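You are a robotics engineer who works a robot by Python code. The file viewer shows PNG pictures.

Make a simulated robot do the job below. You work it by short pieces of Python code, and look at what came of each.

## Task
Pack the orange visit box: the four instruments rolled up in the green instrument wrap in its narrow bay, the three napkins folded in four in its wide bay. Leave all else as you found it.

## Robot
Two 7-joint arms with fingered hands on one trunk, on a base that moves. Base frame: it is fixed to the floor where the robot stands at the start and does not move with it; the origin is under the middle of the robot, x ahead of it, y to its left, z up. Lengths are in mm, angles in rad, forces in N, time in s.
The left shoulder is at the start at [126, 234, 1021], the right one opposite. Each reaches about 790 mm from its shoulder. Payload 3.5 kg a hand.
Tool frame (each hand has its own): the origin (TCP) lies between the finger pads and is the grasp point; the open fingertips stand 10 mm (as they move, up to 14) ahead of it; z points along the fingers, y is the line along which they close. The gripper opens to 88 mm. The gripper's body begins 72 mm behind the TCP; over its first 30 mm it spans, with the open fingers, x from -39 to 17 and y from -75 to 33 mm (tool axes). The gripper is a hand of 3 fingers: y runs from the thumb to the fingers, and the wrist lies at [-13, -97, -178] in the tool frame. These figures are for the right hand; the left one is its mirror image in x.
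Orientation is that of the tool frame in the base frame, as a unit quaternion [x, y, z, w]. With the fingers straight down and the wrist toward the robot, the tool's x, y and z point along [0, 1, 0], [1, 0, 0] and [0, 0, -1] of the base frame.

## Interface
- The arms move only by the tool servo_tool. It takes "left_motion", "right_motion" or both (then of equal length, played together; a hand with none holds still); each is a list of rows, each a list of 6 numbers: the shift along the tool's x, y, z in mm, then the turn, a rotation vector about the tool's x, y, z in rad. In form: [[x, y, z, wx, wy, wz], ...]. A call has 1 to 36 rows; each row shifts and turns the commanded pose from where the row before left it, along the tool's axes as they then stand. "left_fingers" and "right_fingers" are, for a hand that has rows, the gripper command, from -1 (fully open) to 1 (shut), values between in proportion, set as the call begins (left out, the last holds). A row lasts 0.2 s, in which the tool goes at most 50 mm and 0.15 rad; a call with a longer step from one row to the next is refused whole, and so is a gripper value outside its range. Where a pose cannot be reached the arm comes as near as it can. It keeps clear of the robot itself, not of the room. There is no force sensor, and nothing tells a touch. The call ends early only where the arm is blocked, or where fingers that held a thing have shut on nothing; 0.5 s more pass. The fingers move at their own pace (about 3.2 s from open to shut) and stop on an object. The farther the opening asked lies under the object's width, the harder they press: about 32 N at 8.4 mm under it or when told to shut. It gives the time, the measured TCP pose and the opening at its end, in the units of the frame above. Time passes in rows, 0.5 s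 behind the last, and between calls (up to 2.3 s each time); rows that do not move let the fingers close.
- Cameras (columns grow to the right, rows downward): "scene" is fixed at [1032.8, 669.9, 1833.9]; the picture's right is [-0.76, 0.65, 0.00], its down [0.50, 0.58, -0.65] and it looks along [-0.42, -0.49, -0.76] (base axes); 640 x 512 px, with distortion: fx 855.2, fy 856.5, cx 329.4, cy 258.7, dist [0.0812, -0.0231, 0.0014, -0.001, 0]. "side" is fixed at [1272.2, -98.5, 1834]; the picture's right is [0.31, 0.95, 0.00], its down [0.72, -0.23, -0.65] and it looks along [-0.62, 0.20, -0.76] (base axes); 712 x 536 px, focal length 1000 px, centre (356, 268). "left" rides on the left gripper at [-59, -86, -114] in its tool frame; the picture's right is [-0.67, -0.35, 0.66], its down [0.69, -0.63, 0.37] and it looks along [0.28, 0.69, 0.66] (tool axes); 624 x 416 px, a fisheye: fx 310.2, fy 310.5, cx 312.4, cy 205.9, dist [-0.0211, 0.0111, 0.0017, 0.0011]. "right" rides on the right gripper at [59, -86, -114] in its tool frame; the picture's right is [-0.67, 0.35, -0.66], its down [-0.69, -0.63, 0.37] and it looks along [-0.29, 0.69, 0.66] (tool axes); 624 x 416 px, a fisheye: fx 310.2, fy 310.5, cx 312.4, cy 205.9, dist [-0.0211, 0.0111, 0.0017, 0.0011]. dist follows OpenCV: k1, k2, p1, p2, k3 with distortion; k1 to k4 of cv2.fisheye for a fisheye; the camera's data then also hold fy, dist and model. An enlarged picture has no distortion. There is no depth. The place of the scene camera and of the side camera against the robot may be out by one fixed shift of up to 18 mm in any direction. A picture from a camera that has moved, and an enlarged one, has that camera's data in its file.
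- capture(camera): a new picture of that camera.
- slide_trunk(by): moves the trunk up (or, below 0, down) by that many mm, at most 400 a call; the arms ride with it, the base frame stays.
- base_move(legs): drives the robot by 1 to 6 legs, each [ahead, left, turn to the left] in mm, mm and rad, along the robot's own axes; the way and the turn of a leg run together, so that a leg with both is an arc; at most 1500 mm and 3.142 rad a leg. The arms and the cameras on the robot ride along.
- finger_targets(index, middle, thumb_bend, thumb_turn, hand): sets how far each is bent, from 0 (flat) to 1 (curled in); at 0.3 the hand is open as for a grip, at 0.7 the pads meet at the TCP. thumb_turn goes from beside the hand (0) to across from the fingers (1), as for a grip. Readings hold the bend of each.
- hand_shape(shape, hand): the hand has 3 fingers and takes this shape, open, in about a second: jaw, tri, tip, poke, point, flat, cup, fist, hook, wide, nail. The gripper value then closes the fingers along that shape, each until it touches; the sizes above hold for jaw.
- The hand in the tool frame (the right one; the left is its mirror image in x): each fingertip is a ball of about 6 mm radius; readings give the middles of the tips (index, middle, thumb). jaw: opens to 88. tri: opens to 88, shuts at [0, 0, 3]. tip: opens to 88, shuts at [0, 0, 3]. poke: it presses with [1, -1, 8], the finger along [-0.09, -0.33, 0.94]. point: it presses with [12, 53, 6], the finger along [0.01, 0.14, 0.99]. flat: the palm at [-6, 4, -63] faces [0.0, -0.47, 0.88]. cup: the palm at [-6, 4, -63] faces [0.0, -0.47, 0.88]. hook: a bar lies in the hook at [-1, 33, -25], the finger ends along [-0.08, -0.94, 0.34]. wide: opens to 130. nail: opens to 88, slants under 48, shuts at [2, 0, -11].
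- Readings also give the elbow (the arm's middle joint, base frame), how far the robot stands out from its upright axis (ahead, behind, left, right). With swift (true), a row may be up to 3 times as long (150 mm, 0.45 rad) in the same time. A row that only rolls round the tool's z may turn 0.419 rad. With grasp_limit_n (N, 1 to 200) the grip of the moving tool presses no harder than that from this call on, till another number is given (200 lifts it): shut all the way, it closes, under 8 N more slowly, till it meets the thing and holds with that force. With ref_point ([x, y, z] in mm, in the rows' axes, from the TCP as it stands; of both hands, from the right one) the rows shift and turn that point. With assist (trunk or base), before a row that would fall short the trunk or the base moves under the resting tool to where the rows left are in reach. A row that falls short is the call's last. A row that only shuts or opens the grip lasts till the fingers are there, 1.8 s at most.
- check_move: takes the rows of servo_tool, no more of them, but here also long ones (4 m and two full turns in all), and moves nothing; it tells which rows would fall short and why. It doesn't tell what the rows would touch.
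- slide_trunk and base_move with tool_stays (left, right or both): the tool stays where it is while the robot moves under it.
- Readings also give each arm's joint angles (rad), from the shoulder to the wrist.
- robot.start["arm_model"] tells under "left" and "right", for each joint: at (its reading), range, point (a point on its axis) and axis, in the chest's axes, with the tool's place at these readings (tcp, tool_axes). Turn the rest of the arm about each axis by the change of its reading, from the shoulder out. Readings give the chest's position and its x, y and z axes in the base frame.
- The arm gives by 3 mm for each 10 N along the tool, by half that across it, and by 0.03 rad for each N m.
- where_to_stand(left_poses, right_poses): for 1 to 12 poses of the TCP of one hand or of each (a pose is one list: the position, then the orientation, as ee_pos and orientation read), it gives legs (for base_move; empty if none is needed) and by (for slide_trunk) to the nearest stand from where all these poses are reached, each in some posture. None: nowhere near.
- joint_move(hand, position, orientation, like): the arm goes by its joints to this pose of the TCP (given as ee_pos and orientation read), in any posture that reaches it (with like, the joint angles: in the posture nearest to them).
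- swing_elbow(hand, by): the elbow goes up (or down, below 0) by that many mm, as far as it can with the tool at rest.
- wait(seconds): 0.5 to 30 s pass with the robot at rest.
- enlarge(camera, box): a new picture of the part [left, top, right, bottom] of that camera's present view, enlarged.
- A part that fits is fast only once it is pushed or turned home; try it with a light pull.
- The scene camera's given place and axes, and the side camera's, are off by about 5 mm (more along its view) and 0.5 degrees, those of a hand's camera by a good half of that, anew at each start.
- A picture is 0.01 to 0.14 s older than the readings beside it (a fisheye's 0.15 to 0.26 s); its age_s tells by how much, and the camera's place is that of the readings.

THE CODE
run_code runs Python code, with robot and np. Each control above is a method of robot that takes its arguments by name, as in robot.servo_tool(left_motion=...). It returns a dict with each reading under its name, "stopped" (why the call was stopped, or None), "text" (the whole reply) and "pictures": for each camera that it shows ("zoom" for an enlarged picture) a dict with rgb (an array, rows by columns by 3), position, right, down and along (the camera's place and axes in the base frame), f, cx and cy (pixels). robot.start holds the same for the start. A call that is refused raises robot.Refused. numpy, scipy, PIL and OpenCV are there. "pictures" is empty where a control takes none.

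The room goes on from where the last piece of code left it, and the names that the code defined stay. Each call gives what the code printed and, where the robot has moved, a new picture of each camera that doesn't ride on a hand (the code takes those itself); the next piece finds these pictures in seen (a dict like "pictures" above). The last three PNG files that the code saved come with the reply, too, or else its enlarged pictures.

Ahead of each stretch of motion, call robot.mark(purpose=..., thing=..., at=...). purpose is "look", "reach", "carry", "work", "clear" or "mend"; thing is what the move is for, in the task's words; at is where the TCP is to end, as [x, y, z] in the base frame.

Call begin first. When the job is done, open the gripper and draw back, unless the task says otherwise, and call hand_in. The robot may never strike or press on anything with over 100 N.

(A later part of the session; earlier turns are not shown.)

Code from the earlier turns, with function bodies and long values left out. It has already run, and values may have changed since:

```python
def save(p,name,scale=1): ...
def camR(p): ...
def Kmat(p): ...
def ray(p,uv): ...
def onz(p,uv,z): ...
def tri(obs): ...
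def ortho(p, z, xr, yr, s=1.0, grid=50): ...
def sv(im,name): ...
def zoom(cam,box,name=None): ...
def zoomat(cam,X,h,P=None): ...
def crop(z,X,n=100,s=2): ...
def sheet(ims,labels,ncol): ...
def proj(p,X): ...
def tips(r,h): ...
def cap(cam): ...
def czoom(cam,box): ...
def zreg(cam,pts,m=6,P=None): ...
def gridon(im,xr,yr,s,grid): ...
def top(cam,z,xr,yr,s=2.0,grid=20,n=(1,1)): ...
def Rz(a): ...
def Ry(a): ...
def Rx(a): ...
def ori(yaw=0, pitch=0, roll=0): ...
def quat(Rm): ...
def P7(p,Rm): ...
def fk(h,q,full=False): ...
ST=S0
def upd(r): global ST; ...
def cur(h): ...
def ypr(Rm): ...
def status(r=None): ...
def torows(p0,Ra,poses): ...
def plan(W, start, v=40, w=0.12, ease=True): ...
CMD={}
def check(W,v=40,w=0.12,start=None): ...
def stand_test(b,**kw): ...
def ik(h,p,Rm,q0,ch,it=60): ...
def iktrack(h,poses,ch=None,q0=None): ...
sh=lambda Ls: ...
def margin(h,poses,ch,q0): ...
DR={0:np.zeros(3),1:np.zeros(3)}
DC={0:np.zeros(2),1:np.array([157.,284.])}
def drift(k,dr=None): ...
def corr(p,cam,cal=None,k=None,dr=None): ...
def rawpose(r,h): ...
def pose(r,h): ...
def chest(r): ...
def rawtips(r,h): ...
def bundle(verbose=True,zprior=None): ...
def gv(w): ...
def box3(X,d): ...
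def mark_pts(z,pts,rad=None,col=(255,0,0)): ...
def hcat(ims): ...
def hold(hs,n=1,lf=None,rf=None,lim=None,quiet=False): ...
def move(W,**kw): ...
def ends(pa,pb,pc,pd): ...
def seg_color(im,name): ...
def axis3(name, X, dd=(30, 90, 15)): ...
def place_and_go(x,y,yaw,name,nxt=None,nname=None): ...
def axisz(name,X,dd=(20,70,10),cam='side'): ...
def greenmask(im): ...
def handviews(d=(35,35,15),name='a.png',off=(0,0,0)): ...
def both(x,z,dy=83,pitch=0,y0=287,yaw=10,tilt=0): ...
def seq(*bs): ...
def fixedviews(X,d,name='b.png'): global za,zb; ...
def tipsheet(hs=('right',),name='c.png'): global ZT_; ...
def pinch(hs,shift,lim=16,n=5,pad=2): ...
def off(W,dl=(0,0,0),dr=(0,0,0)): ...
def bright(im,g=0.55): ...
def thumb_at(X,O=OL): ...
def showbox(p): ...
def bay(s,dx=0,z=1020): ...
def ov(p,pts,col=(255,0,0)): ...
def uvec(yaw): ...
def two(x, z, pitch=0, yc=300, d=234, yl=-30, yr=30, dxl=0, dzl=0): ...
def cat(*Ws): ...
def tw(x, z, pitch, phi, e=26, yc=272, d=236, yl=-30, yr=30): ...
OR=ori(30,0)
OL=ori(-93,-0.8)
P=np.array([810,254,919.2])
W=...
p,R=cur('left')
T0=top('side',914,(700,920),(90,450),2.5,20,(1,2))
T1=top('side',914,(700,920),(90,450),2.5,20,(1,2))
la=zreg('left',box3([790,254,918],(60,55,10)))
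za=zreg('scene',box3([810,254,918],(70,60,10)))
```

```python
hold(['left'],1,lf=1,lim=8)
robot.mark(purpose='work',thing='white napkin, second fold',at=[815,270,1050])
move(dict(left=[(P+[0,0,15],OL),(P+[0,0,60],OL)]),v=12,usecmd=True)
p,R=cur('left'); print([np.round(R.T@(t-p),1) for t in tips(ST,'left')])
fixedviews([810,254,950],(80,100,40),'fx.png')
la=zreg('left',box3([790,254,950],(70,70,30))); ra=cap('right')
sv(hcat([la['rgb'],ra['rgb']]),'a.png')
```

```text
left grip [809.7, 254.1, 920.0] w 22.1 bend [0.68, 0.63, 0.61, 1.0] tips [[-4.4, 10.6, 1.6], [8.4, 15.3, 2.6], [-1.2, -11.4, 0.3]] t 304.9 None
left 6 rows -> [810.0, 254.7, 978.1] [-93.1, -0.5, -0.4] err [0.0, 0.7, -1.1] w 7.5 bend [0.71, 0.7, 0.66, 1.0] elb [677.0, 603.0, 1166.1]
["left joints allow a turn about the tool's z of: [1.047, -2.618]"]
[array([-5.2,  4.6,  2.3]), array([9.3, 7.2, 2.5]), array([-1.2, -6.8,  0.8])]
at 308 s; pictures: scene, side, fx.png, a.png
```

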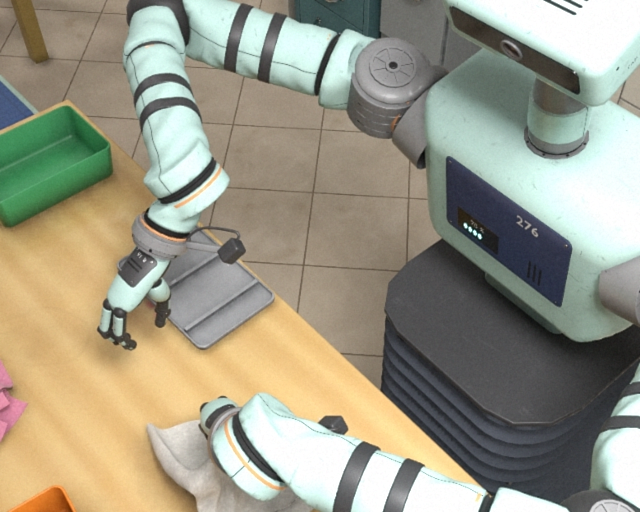

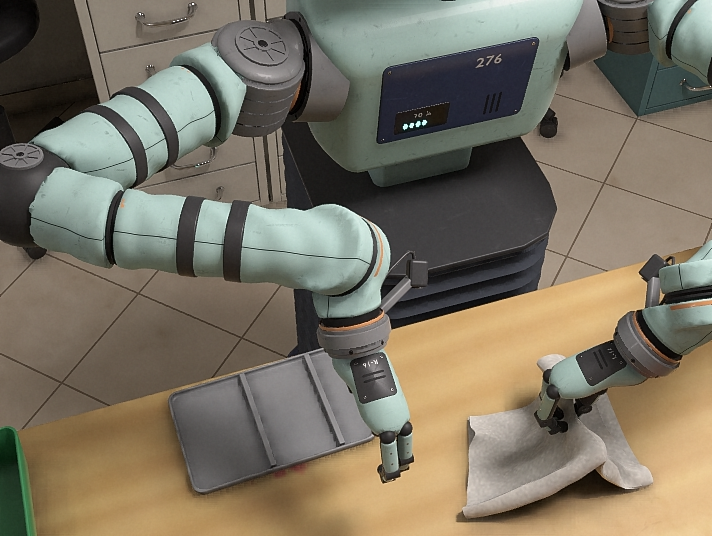

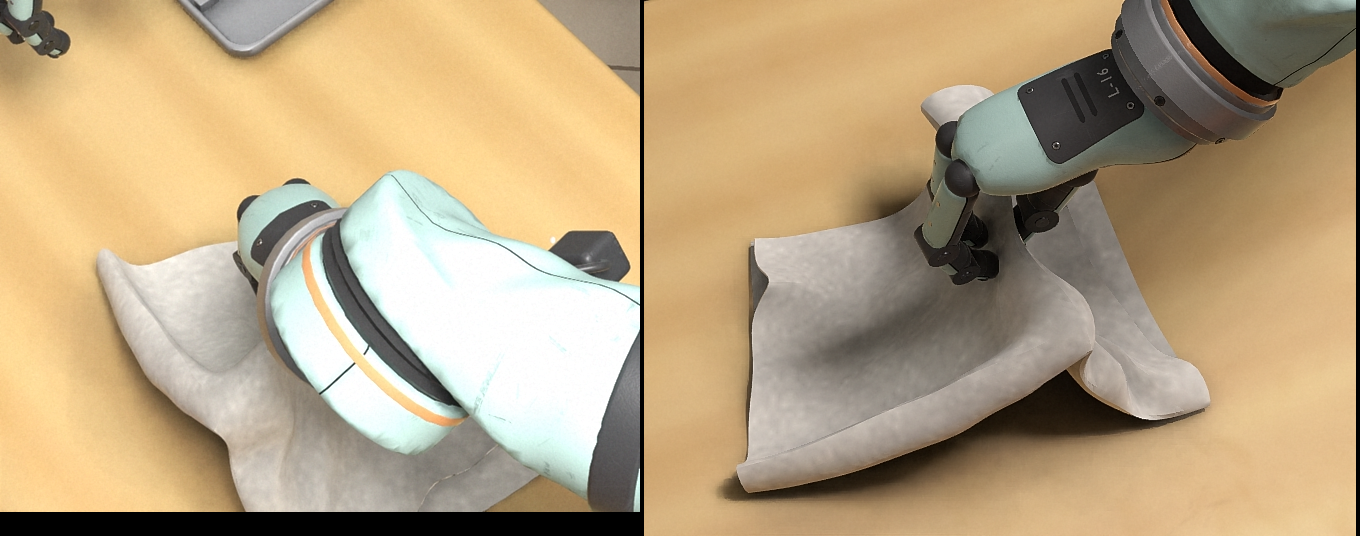

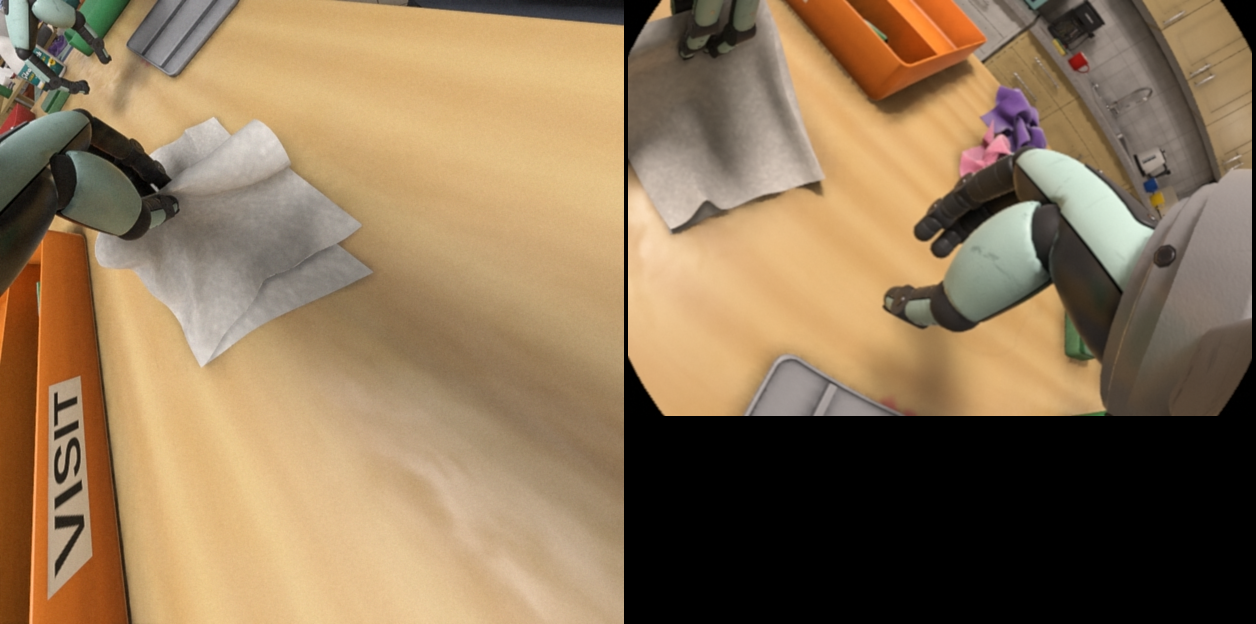

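```python
move(dict(left=[(P+[0,0,130],OL)]),v=15,usecmd=True)
fixedviews([810,254,990],(80,80,60),'fx.png')
la=zreg('left',box3([805,254,1000],(60,30,50))); ra=cap('right')
sv(hcat([la['rgb'],ra['rgb']]),'a.png')
```

```text
left 6 rows -> [810.7, 254.0, 1047.7] [-93.1, -0.5, -0.4] err [0.7, 0.0, -1.5] w 7.5 bend [0.71, 0.7, 0.66, 1.0] elb [672.0, 598.0, 1205.0]
["left joints allow a turn about the tool's z of: [0.873, -2.618]"]
at 310 s; pictures: scene, side, fx.png, a.png
```

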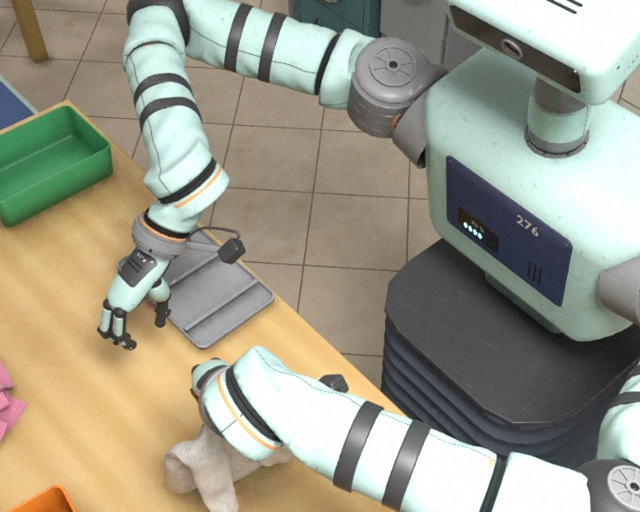

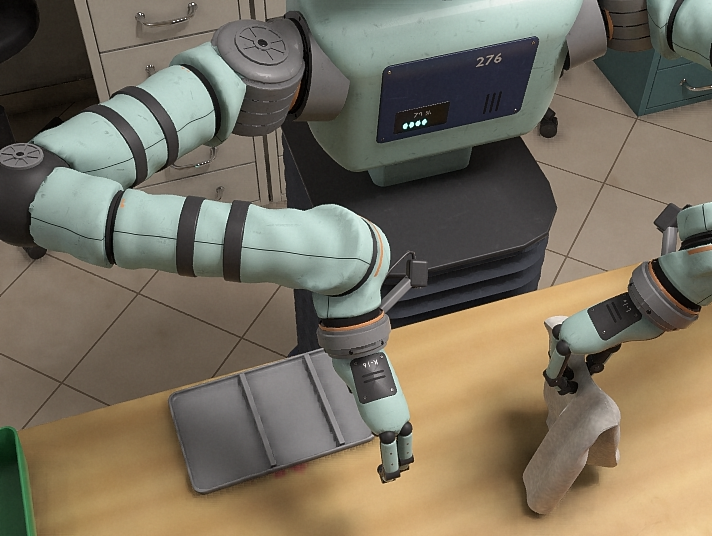

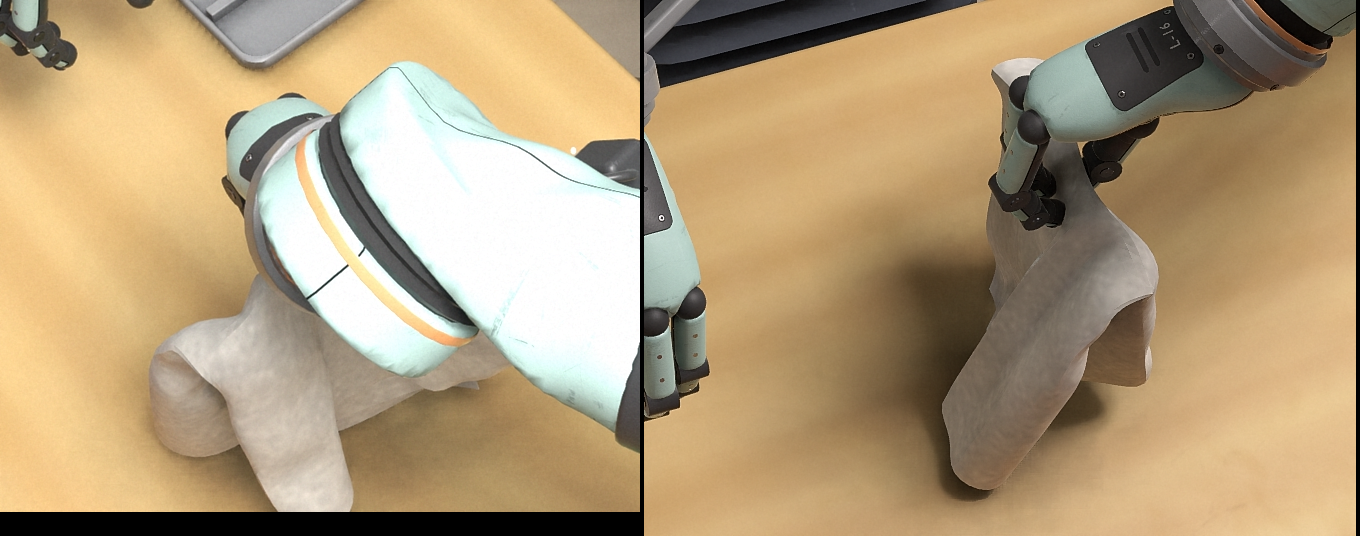

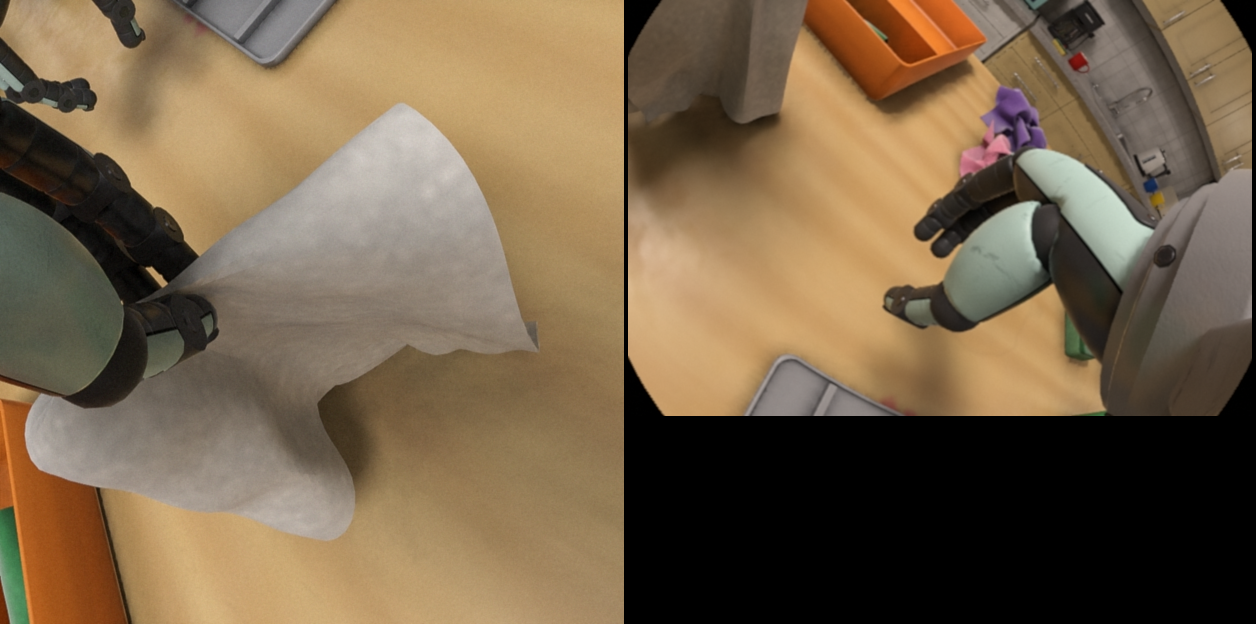

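```python
za=zreg('scene',box3([480,280,800],(70,200,60))); zb=zreg('side',box3([480,280,800],(70,200,60)))
sv(hcat([za['rgb'],zb['rgb']]),'a.png')
def quat(R):
    from scipy.spatial.transform import Rotation as Ro
    return Ro.from_matrix(R).as_quat().tolist()
for (x,y,pt) in [(1218,395,-28),(1218,395,-22),(1203,240,-28)]:
    try:
        r=robot.where_to_stand(left_poses=[[x-4,y+1.4,945]+quat(ori(-5.7,pt))])
        print(x,y,pt,r['text'])
    except Exception as e: print(e)
```

```text
1218 395 -28 legs: [[150.0, 0.0, 0.0], [0.0, 0.0, -0.262]]
by: 0.0
1218 395 -22 legs: [[150.0, 0.0, 0.0], [0.0, 0.0, -0.262]]
by: 0.0
1203 240 -28 legs: [[150.0, -75.0, 0.0], [0.0, 0.0, -0.262]]
by: 0.0
at 311 s; pictures: scene, side, a.png
```

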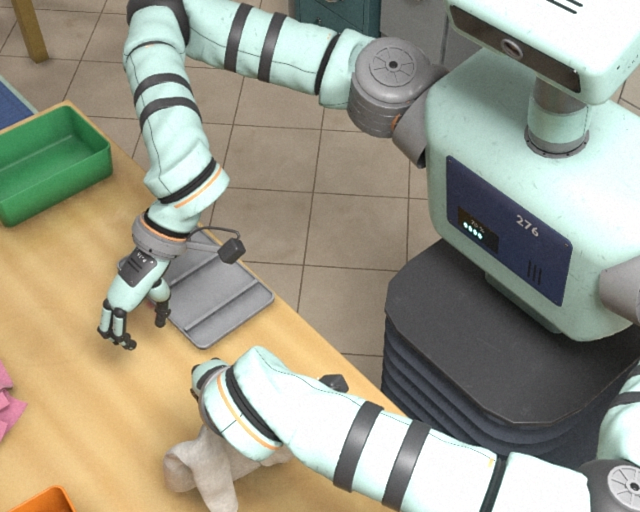

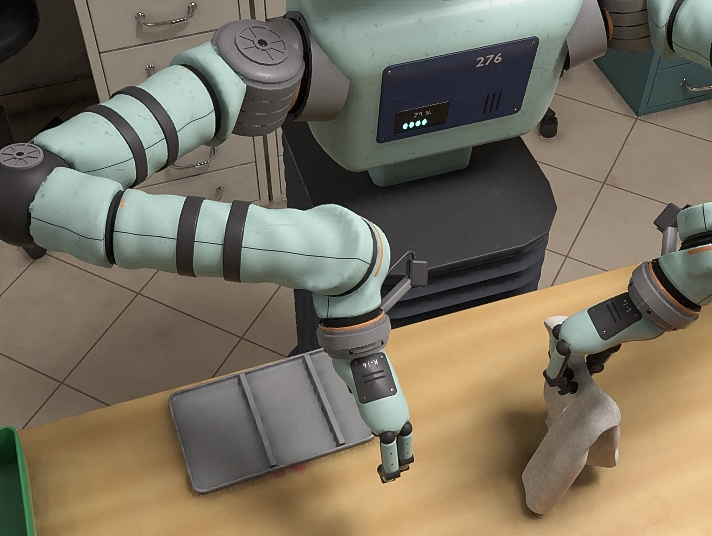

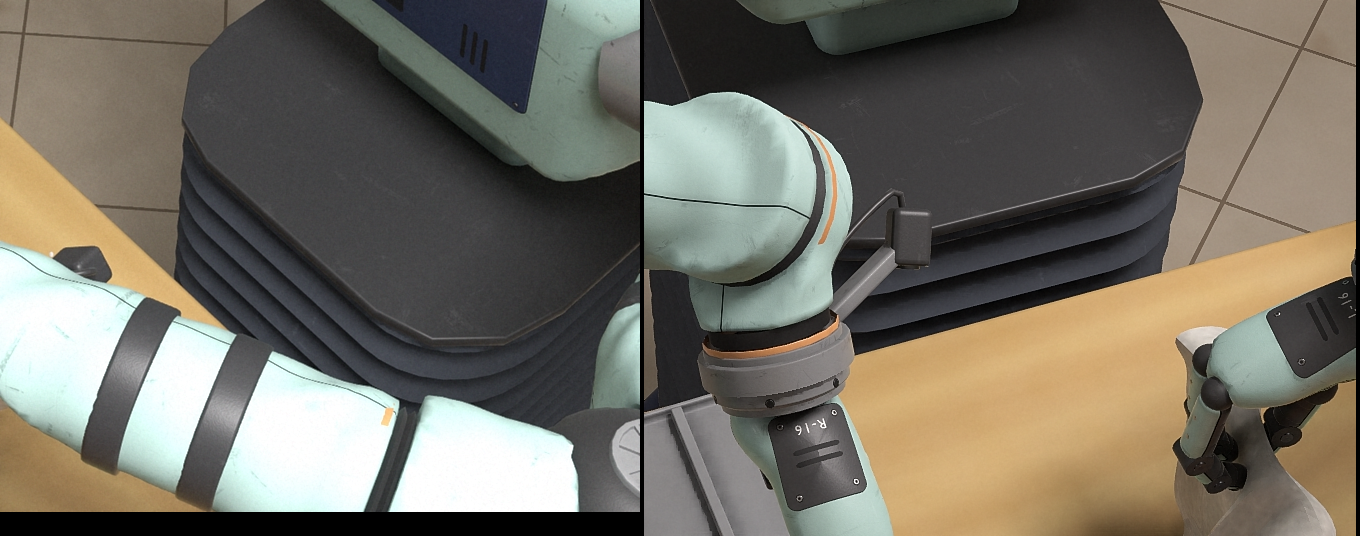

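```python
for a_,b_ in [((373,313),(491,182)),((425,340),(538,150)),((495,343),(558,101)),((550,318),(543,47))]:
    print(tri([(za,a_),(zb,b_)]))
print(ST['chest position'],ST['chest axes'], robot.start['chest position'], robot.start['chest axes'], robot.start['stands out'], robot.start['trunk travel left (down, up)'])
import inspect
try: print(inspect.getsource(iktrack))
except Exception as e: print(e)
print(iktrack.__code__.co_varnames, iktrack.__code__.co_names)
```

```text
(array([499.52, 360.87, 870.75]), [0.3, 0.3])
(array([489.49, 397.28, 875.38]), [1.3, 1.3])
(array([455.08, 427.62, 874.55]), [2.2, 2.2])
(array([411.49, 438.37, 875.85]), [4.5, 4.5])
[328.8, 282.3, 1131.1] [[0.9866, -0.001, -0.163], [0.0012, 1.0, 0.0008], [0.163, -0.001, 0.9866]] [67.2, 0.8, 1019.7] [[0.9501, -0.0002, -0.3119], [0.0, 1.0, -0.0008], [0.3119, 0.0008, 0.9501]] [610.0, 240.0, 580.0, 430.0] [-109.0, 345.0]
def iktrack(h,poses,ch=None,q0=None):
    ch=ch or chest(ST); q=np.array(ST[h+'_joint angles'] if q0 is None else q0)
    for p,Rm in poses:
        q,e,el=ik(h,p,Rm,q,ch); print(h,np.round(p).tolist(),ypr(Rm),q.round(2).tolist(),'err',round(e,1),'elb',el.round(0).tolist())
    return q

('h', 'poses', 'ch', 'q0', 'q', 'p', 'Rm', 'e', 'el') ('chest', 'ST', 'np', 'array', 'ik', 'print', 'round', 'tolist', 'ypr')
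at 311 s; pictures: none, as the robot has not moved
```

```python
def chest_at(bx,by,tr):
    x=67.2+(22.9-67.2)*tr/100; z=1019.7+(1131.1-1019.7)*tr/100; a=np.radians(18.2+(9.4-18.2)*tr/100)
    return np.array([bx+x,by,z]),Ry(a)
def maxx(h,ch,y,z,O,q0):
    q=np.array(q0); best=None
    for x in range(1000,1300,5):
        q,e,el=ik(h,[x,y,z],O,q,ch,it=25)
        if e>1.5 or q[3]<0.35: break
        best=(x,el.round(0).tolist(),q.round(2).tolist())
    return best
qL=[1.5,0.99,-0.93,1.96,1.71,-1.96,1.855]
for tr in (0,-40,-80):
    for pt in (-22,-28,-34):
        for by,y in ((280,395),(180,395)):
            print(tr,pt,by,y,maxx('left',chest_at(355,by,tr),y,947,ori(-5.7,pt),qL))
```

```text
0 -22 280 395 (1215, [783.0, 490.0, 1042.0], [1.88, 0.41, -0.87, 0.37, 1.11, -0.85, 0.57])
0 -22 180 395 (1220, [782.0, 446.0, 1034.0], [1.8, 0.57, -0.73, 0.42, 1.2, -0.86, 0.33])
0 -28 280 395 (1225, [784.0, 505.0, 1026.0], [1.82, 0.44, -0.86, 0.48, 0.95, -0.75, 0.66])
0 -28 180 395 (1235, [783.0, 441.0, 1029.0], [1.78, 0.55, -0.73, 0.38, 1.15, -0.69, 0.26])
0 -34 280 395 (1240, [784.0, 492.0, 1021.0], [1.81, 0.4, -0.85, 0.38, 0.83, -0.57, 0.64])
0 -34 180 395 (1245, [782.0, 448.0, 1017.0], [1.74, 0.56, -0.76, 0.42, 1.08, -0.54, 0.29])
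-40 -22 280 395 (1225, [800.0, 499.0, 1015.0], [1.99, 0.47, -0.86, 0.44, 1.15, -0.97, 0.61])
-40 -22 180 395 (1230, [798.0, 454.0, 1008.0], [1.91, 0.63, -0.74, 0.48, 1.23, -0.97, 0.39])
-40 -28 280 395 (1240, [801.0, 500.0, 1005.0], [1.96, 0.47, -0.85, 0.45, 1.03, -0.83, 0.62])
-40 -28 180 395 (1245, [799.0, 454.0, 998.0], [1.88, 0.62, -0.72, 0.48, 1.15, -0.82, 0.36])
-40 -34 280 395 (1255, [801.0, 493.0, 998.0], [1.94, 0.44, -0.83, 0.39, 0.9, -0.66, 0.6])
-40 -34 180 395 (1260, [800.0, 447.0, 993.0], [1.87, 0.6, -0.71, 0.42, 1.09, -0.64, 0.29])
-80 -22 280 395 (1235, [814.0, 491.0, 993.0], [2.13, 0.48, -0.78, 0.4, 1.14, -1.06, 0.58])
-80 -22 180 395 (1240, [813.0, 447.0, 987.0], [2.06, 0.65, -0.71, 0.44, 1.25, -1.06, 0.38])
-80 -28 280 395 (1250, [816.0, 498.0, 981.0], [2.09, 0.49, -0.79, 0.44, 1.04, -0.93, 0.6])
-80 -28 180 395 (1255, [815.0, 452.0, 975.0], [2.02, 0.66, -0.7, 0.47, 1.17, -0.92, 0.36])
-80 -34 280 395 (1265, [817.0, 497.0, 972.0], [2.06, 0.48, -0.79, 0.43, 0.93, -0.77, 0.6])
-80 -34 180 395 (1270, [816.0, 450.0, 967.0], [1.99, 0.64, -0.68, 0.46, 1.1, -0.75, 0.32])
at 311 s; pictures: none, as the robot has not moved
```

```python
robot.mark(purpose='carry',thing='white napkin',at=[1215,395,947])
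W=dict(left=[(np.array([800,310,1062.]),ori(-50,-4)),(np.array([790,410,1065.]),ori(-5.7,-12))],
       right=[(np.array([815,55,1005.]),ori(0,0)),(np.array([830,40,1010.]),ori(0,0))])
move(W,chk=True)
```

```text
14 rows; every row is in reach
left fingertips at the last pose, as now bent (base frame): [[790.0, 405.0, 1064.0], [794.0, 420.0, 1065.0], [779.0, 411.0, 1063.0]]
right fingertips at the last pose, as now bent (base frame): [[847.0, 47.0, 1007.0], [846.0, 33.0, 1007.0], [804.0, 42.0, 1008.0]]
at 311 s; pictures: scene, side
```

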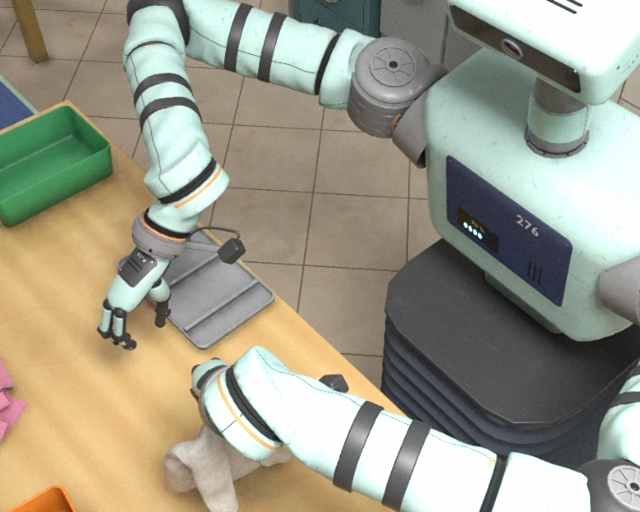

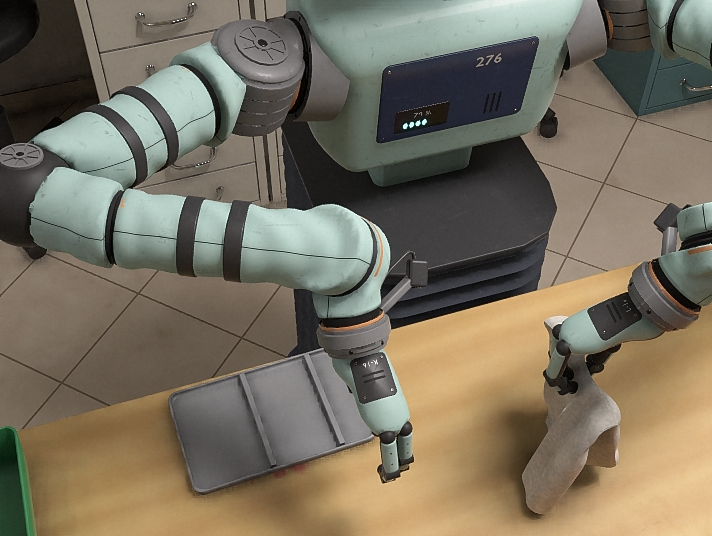

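```python
move(W,v=22,w=0.11)
r=robot.base_move(legs=[[45,0,0]]); print(r['stopped'],r['robot x, y, heading'])
CMD.clear(); KS=4; DC[4]=np.array([355.,280.]); DR[4]=DR[3].copy(); upd(r)
r=robot.slide_trunk(by=-100,tool_stays='both'); print(r['stopped']); upd(r); CMD.clear(); status()
print(r['trunk travel left (down, up)'])
fixedviews([835,400,1000],(80,90,70),'fx.png')
sv(hcat([cap('left')['rgb'],cap('right')['rgb']]),'hands.png')
```

```text
left 15 rows -> [789.8, 410.4, 1065.5] [-5.7, -12.0, -0.2] err [-0.2, 0.4, 0.5] w 7.5 bend [0.71, 0.7, 0.66, 1.0] elb [572.0, 703.0, 1298.0]
right 15 rows -> [830.1, 39.8, 1010.4] [-0.1, -0.2, -0.1] err [0.1, -0.2, 0.4] w 27.5 bend [0.56, 0.57, 0.57, 1.0] elb [550.0, -199.0, 1199.0]
["left joints allow a turn about the tool's z of: [2.269, -1.571]", "right joints allow a turn about the tool's z of: [5.934, -0.524]"]
None [352.1, 286.3, -0.005]
None
left [834.7, 410.9, 1066.1] [-5.7, -12.1, -0.1] w 7.5 bend [0.71, 0.7, 0.66, 1.0] elb [617.0, 715.0, 1213.0]
right [875.7, 40.5, 1010.7] [-0.1, -0.0, -0.2] w 27.5 bend [0.56, 0.57, 0.57, 1.0] elb [616.0, -202.0, 1122.0]
t 318.6 stopped None base [351.8, 286.2, -0.005] chest [418.5, 282.8, 1020.7]
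[-109.0, 345.0]
at 319 s; pictures: scene, side, fx.png, hands.png
```

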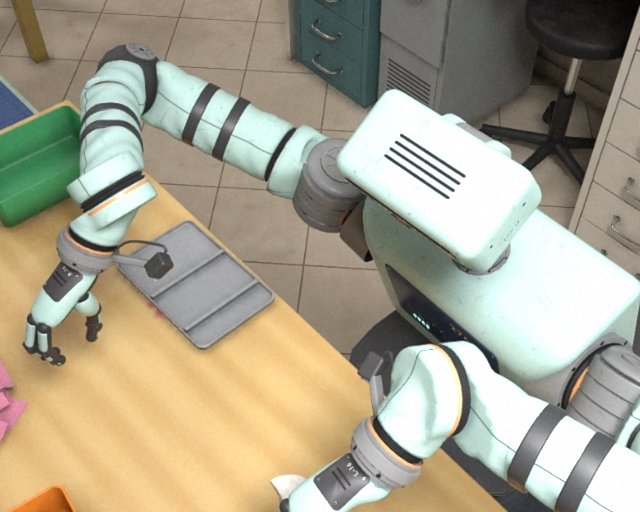

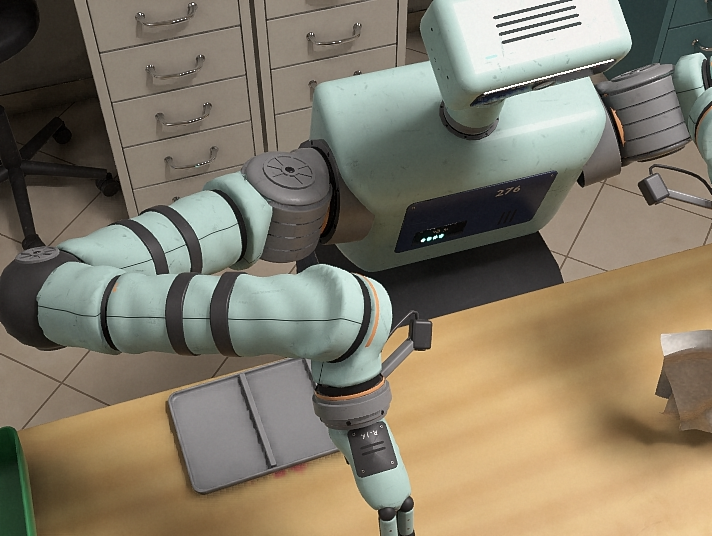

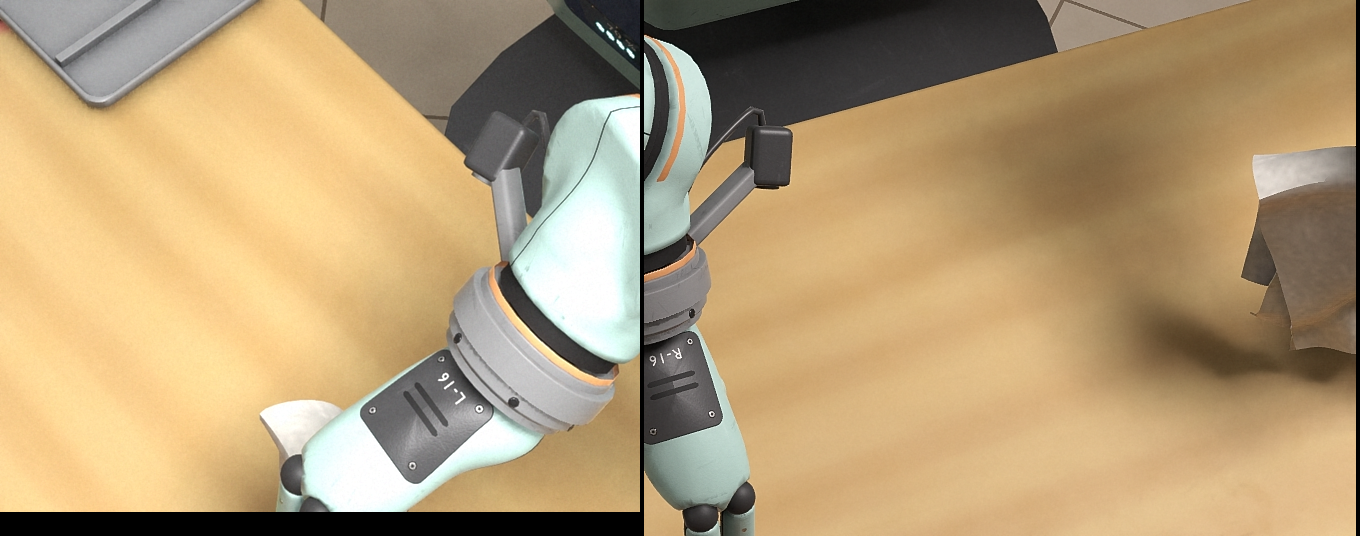

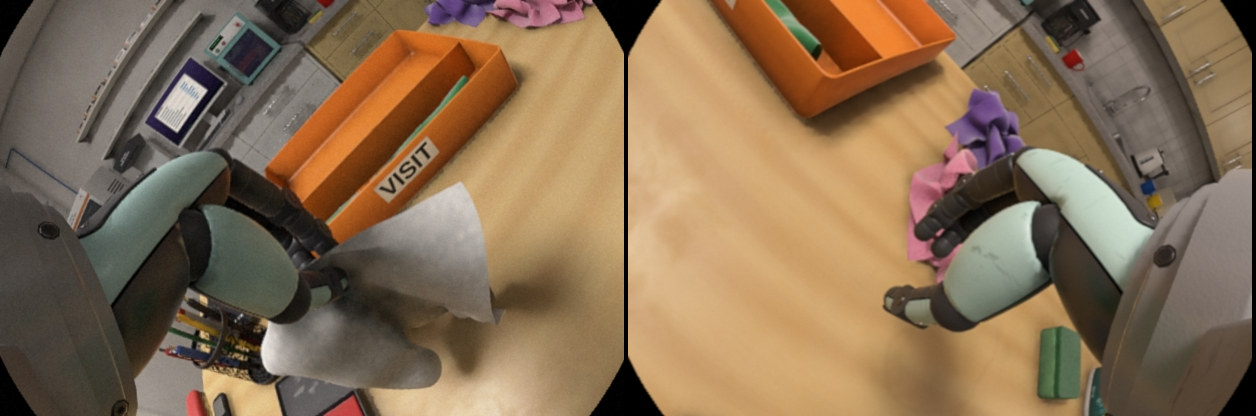

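```python
def O_(p): return ori(-5.7,p)
Wa=dict(left=[(np.array([880,411,1022.]),O_(-12)),(np.array([950,409,1000.]),O_(-12)),(np.array([1020,405,1000.]),O_(-14))])
Wb=dict(left=[(np.array([1080,401,996.]),O_(-17)),(np.array([1135,396,972.]),O_(-21)),(np.array([1185,392,951.]),O_(-25)),(np.array([1215,389,945.]),O_(-26))])
move(cat(Wa,Wb),chk=True)
```

```text
12 rows; every row is in reach
left fingertips at the last pose, as now bent (base frame): [[1216.0, 383.0, 944.0], [1220.0, 398.0, 945.0], [1206.0, 389.0, 940.0]]
at 319 s; pictures: scene, side
```

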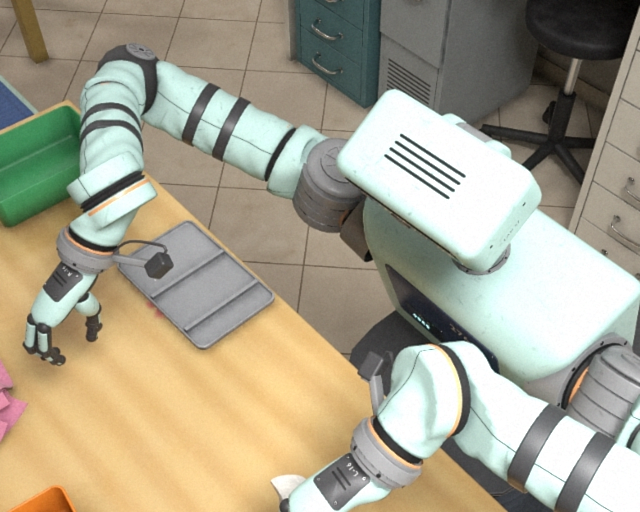

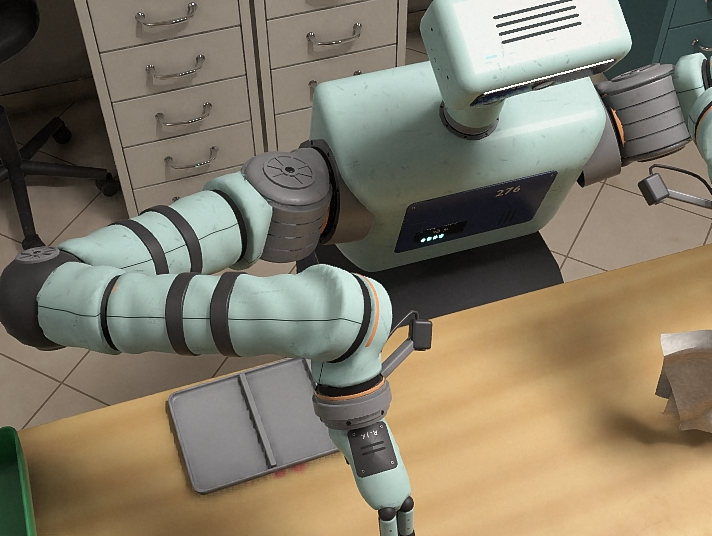

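```python
move(Wa,v=18)
sv(hcat([cap('left')['rgb'],cap('right')['rgb']]),'hands.png')
la=zreg('left',box3([985,400,970],(50,70,30)))
sv(la['rgb'],'a.png')
q=iktrack('left',Wb['left'])
```

```text
left 13 rows -> [1020.2, 404.3, 998.6] [-5.8, -13.9, -0.0] err [0.2, -0.7, -1.4] w 7.5 bend [0.71, 0.7, 0.66, 1.0] elb [707.0, 665.0, 1161.0]
["left joints allow a turn about the tool's z of: [2.094, -1.745]"]
left [1080.0, 401.0, 996.0] [-5.7, -17.0, 0.0] [2.04, 0.99, -1.41, 1.47, 1.42, -1.2, 1.37] err 0.0 elb [744.0, 639.0, 1116.0]
left [1135.0, 396.0, 972.0] [-5.7, -21.0, 0.0] [1.92, 0.85, -1.32, 1.23, 1.25, -1.08, 1.24] err 0.0 elb [765.0, 610.0, 1078.0]
left [1185.0, 392.0, 951.0] [-5.7, -25.0, 0.0] [1.86, 0.68, -1.26, 0.93, 1.12, -0.9, 1.08] err 0.0 elb [780.0, 570.0, 1050.0]
left [1215.0, 389.0, 945.0] [-5.7, -26.0, 0.0] [1.87, 0.52, -1.2, 0.6, 1.16, -0.77, 0.84] err 0.0 elb [785.0, 522.0, 1041.0]
at 322 s; pictures: scene, side, hands.png, a.png
```

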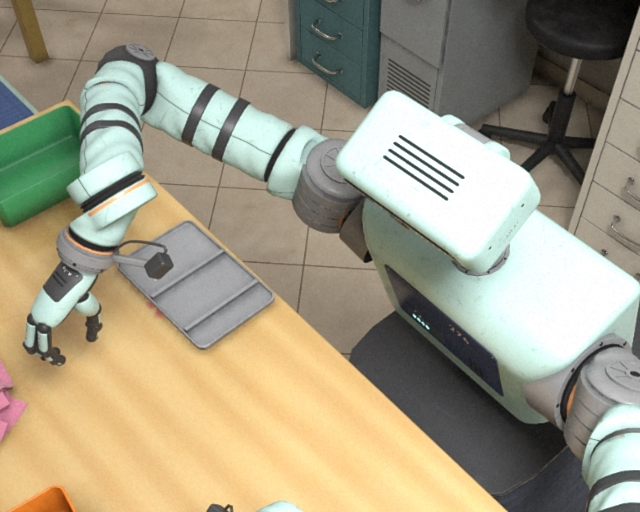

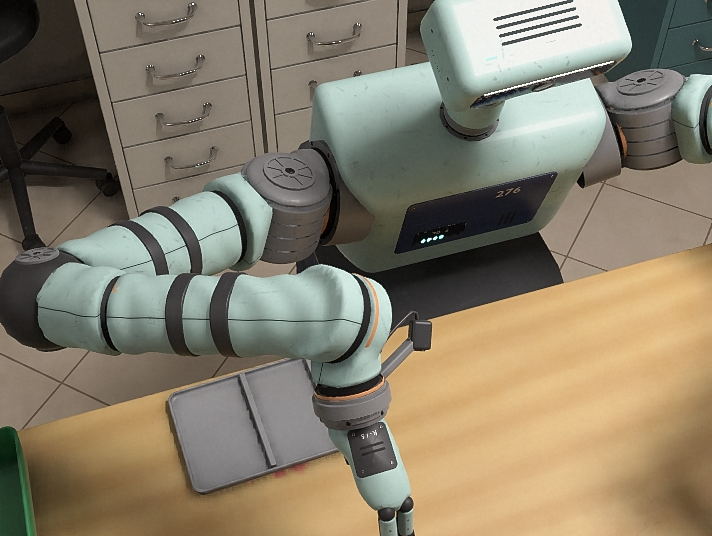

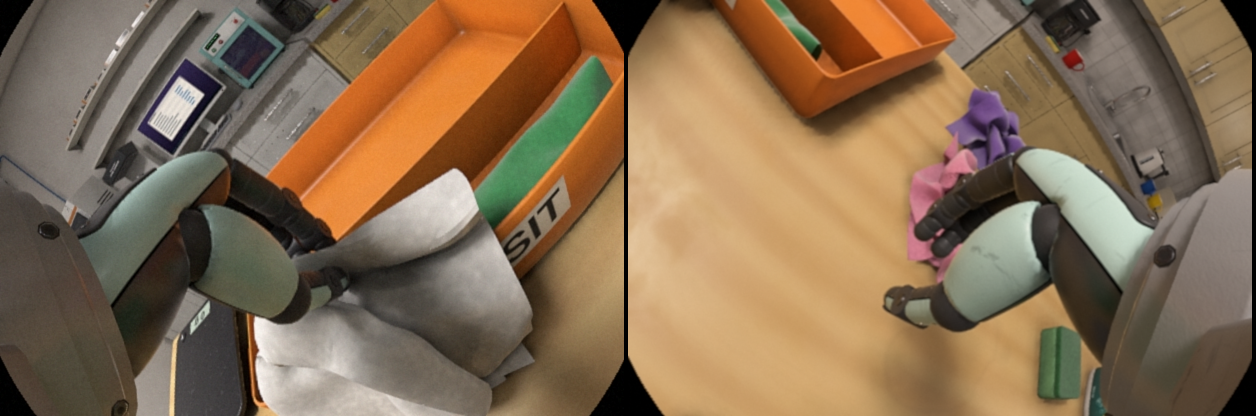

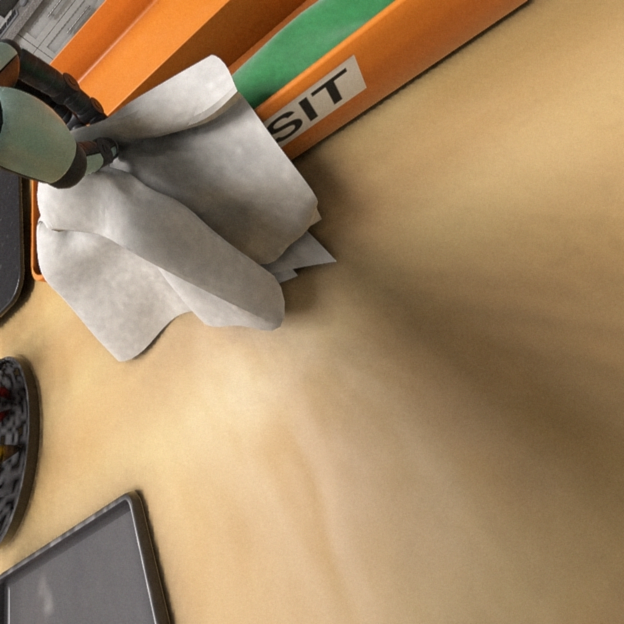

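```python
move(Wb,v=15)
sv(hcat([cap('left')['rgb'],cap('right')['rgb']]),'hands.png')
la=zreg('left',box3([1165,395,925],(70,75,15)))
sv(la['rgb'],'a.png')
sv(top('left',922,(1050,1290),(280,520),3,20,(2,2)),'top.png')
```

```text
left 15 rows -> [1216.4, 388.8, 945.3] [-5.7, -25.9, 0.1] err [1.4, -0.2, 0.3] w 7.5 bend [0.71, 0.7, 0.66, 1.0] elb [779.0, 530.0, 1065.0]
["left joints allow a turn about the tool's z of: [0.0, -0.524]"]
at 326 s; pictures: scene, side, hands.png, a.png, top.png
```

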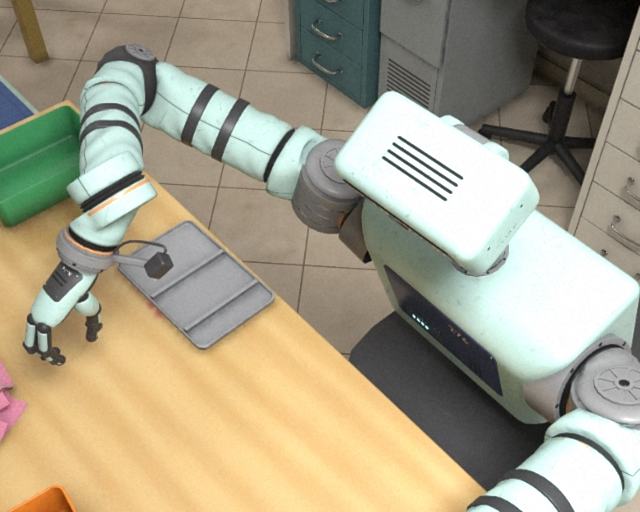

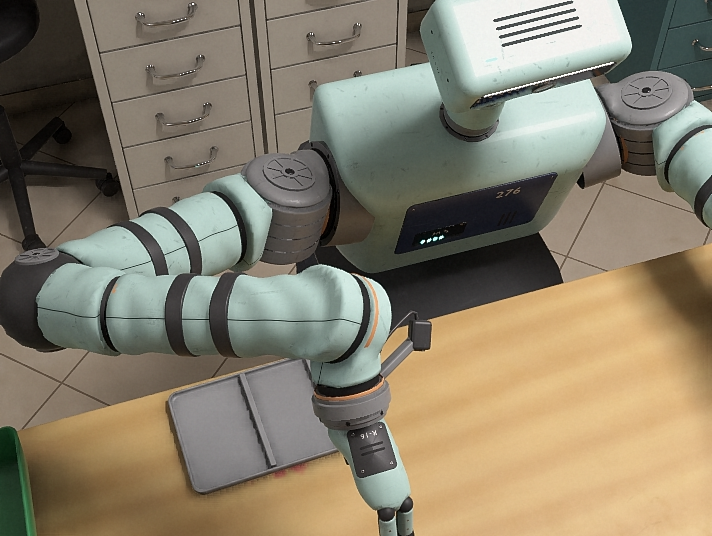

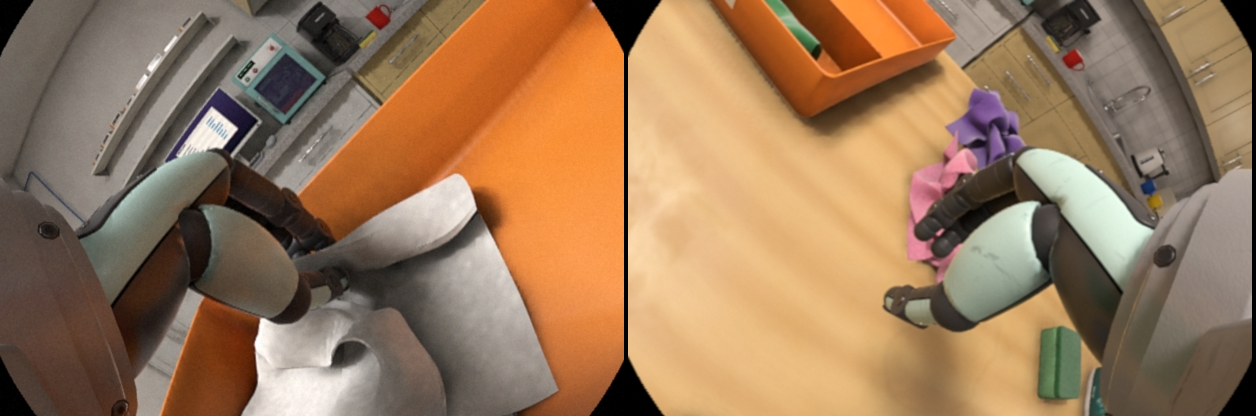

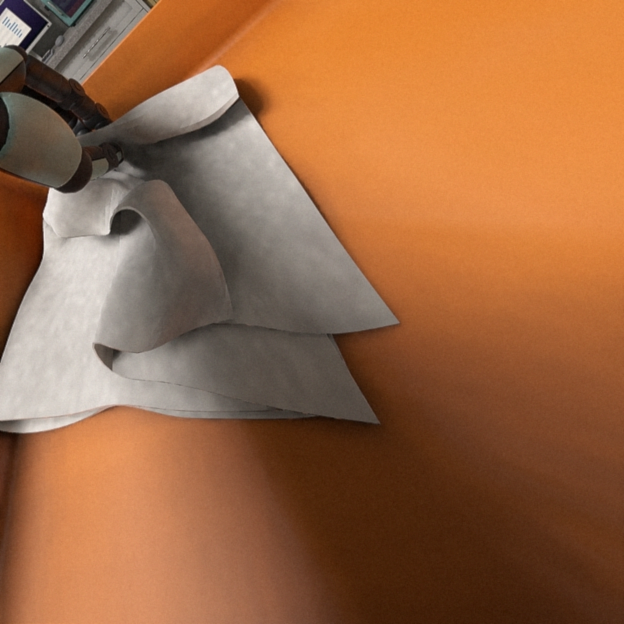

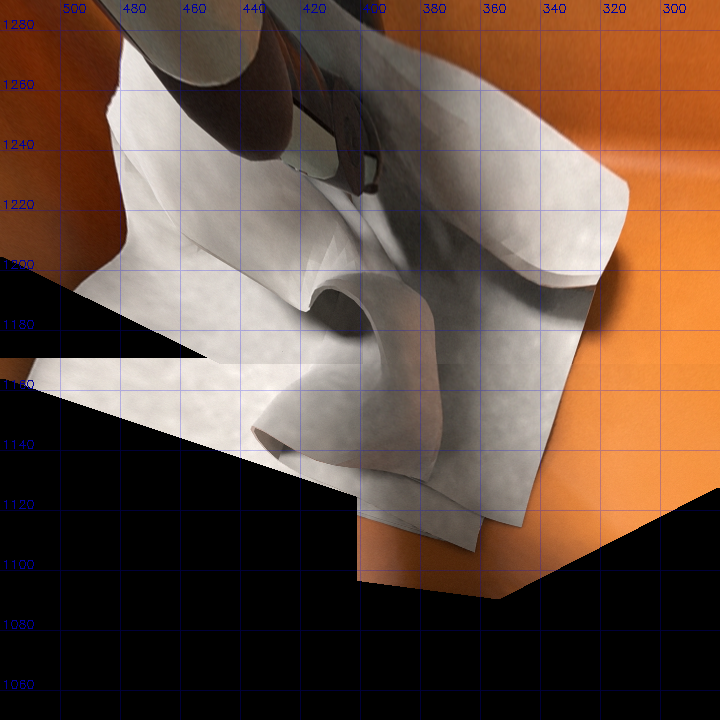

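```python
W=dict(left=[(np.array([1219,383,935.]),O_(-26))])
move(W,chk=True)
move(W,v=6)
robot.mark(purpose='clear',thing='white napkin',at=[1170,400,1010])
hold(['left'],1,lf=gv(40),lim=20)
la=zreg('left',box3([1175,395,925],(70,75,15)))
sv(hcat([la['rgb'],cap('left')['rgb']]),'a.png')
```

```text
1 rows; every row is in reach
left fingertips at the last pose, as now bent (base frame): [[1219.0, 379.0, 935.0], [1222.0, 394.0, 937.0], [1208.0, 385.0, 931.0]]
left 4 rows -> [1217.7, 383.6, 935.1] [-5.8, -26.1, 0.1] err [-1.3, 0.6, 0.1] w 7.5 bend [0.71, 0.7, 0.66, 1.0] elb [780.0, 524.0, 1059.0]
["left joints allow a turn about the tool's z of: [0.0, -0.524]"]
left grip [1217.1, 383.5, 936.5] w 39.4 bend [0.52, 0.52, 0.51, 1.0] tips [[-5.2, 26.0, 3.8], [9.3, 25.8, 2.7], [-0.8, -26.6, 1.7]] t 329.4 None
at 329 s; pictures: scene, side, a.png
```

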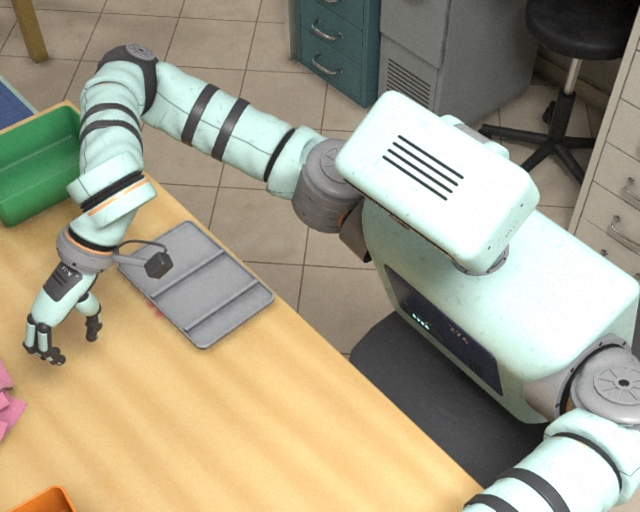

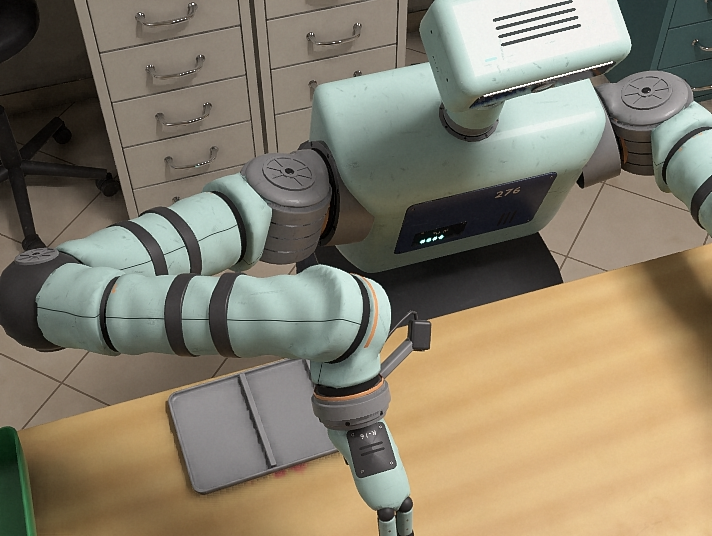

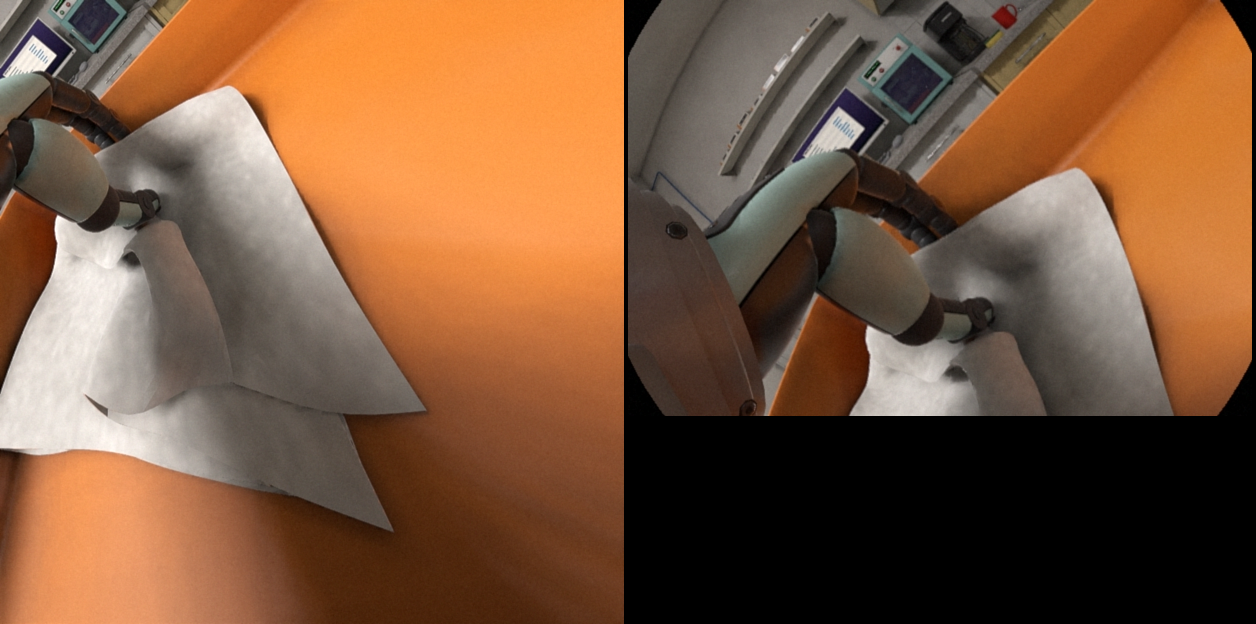

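```python
W=dict(left=[(np.array([1212,384,965.]),O_(-26)),(np.array([1165,440,1005.]),ori(-5.7,-10))])
move(W,chk=True)
move(W,v=18,usecmd=True)
la=zreg('left',box3([1170,400,920],(80,90,10)))
sv(hcat([la['rgb'],cap('left')['rgb']]),'a.png')
sv(top('left',920,(1050,1290),(280,520),3,20,(1,1)),'top.png')
```

```text
5 rows; every row is in reach
left fingertips at the last pose, as now bent (base frame): [[1187.0, 433.0, 1005.0], [1188.0, 447.0, 1005.0], [1136.0, 443.0, 997.0]]
left 8 rows -> [1162.7, 441.6, 1005.1] [-5.7, -9.9, 0.0] err [-2.3, 1.6, 0.1] w 39.8 bend [0.52, 0.52, 0.53, 1.0] elb [765.0, 568.0, 1111.0]
["left joints allow a turn about the tool's z of: [0.349, -0.698]"]
at 331 s; pictures: scene, side, a.png, top.png
```

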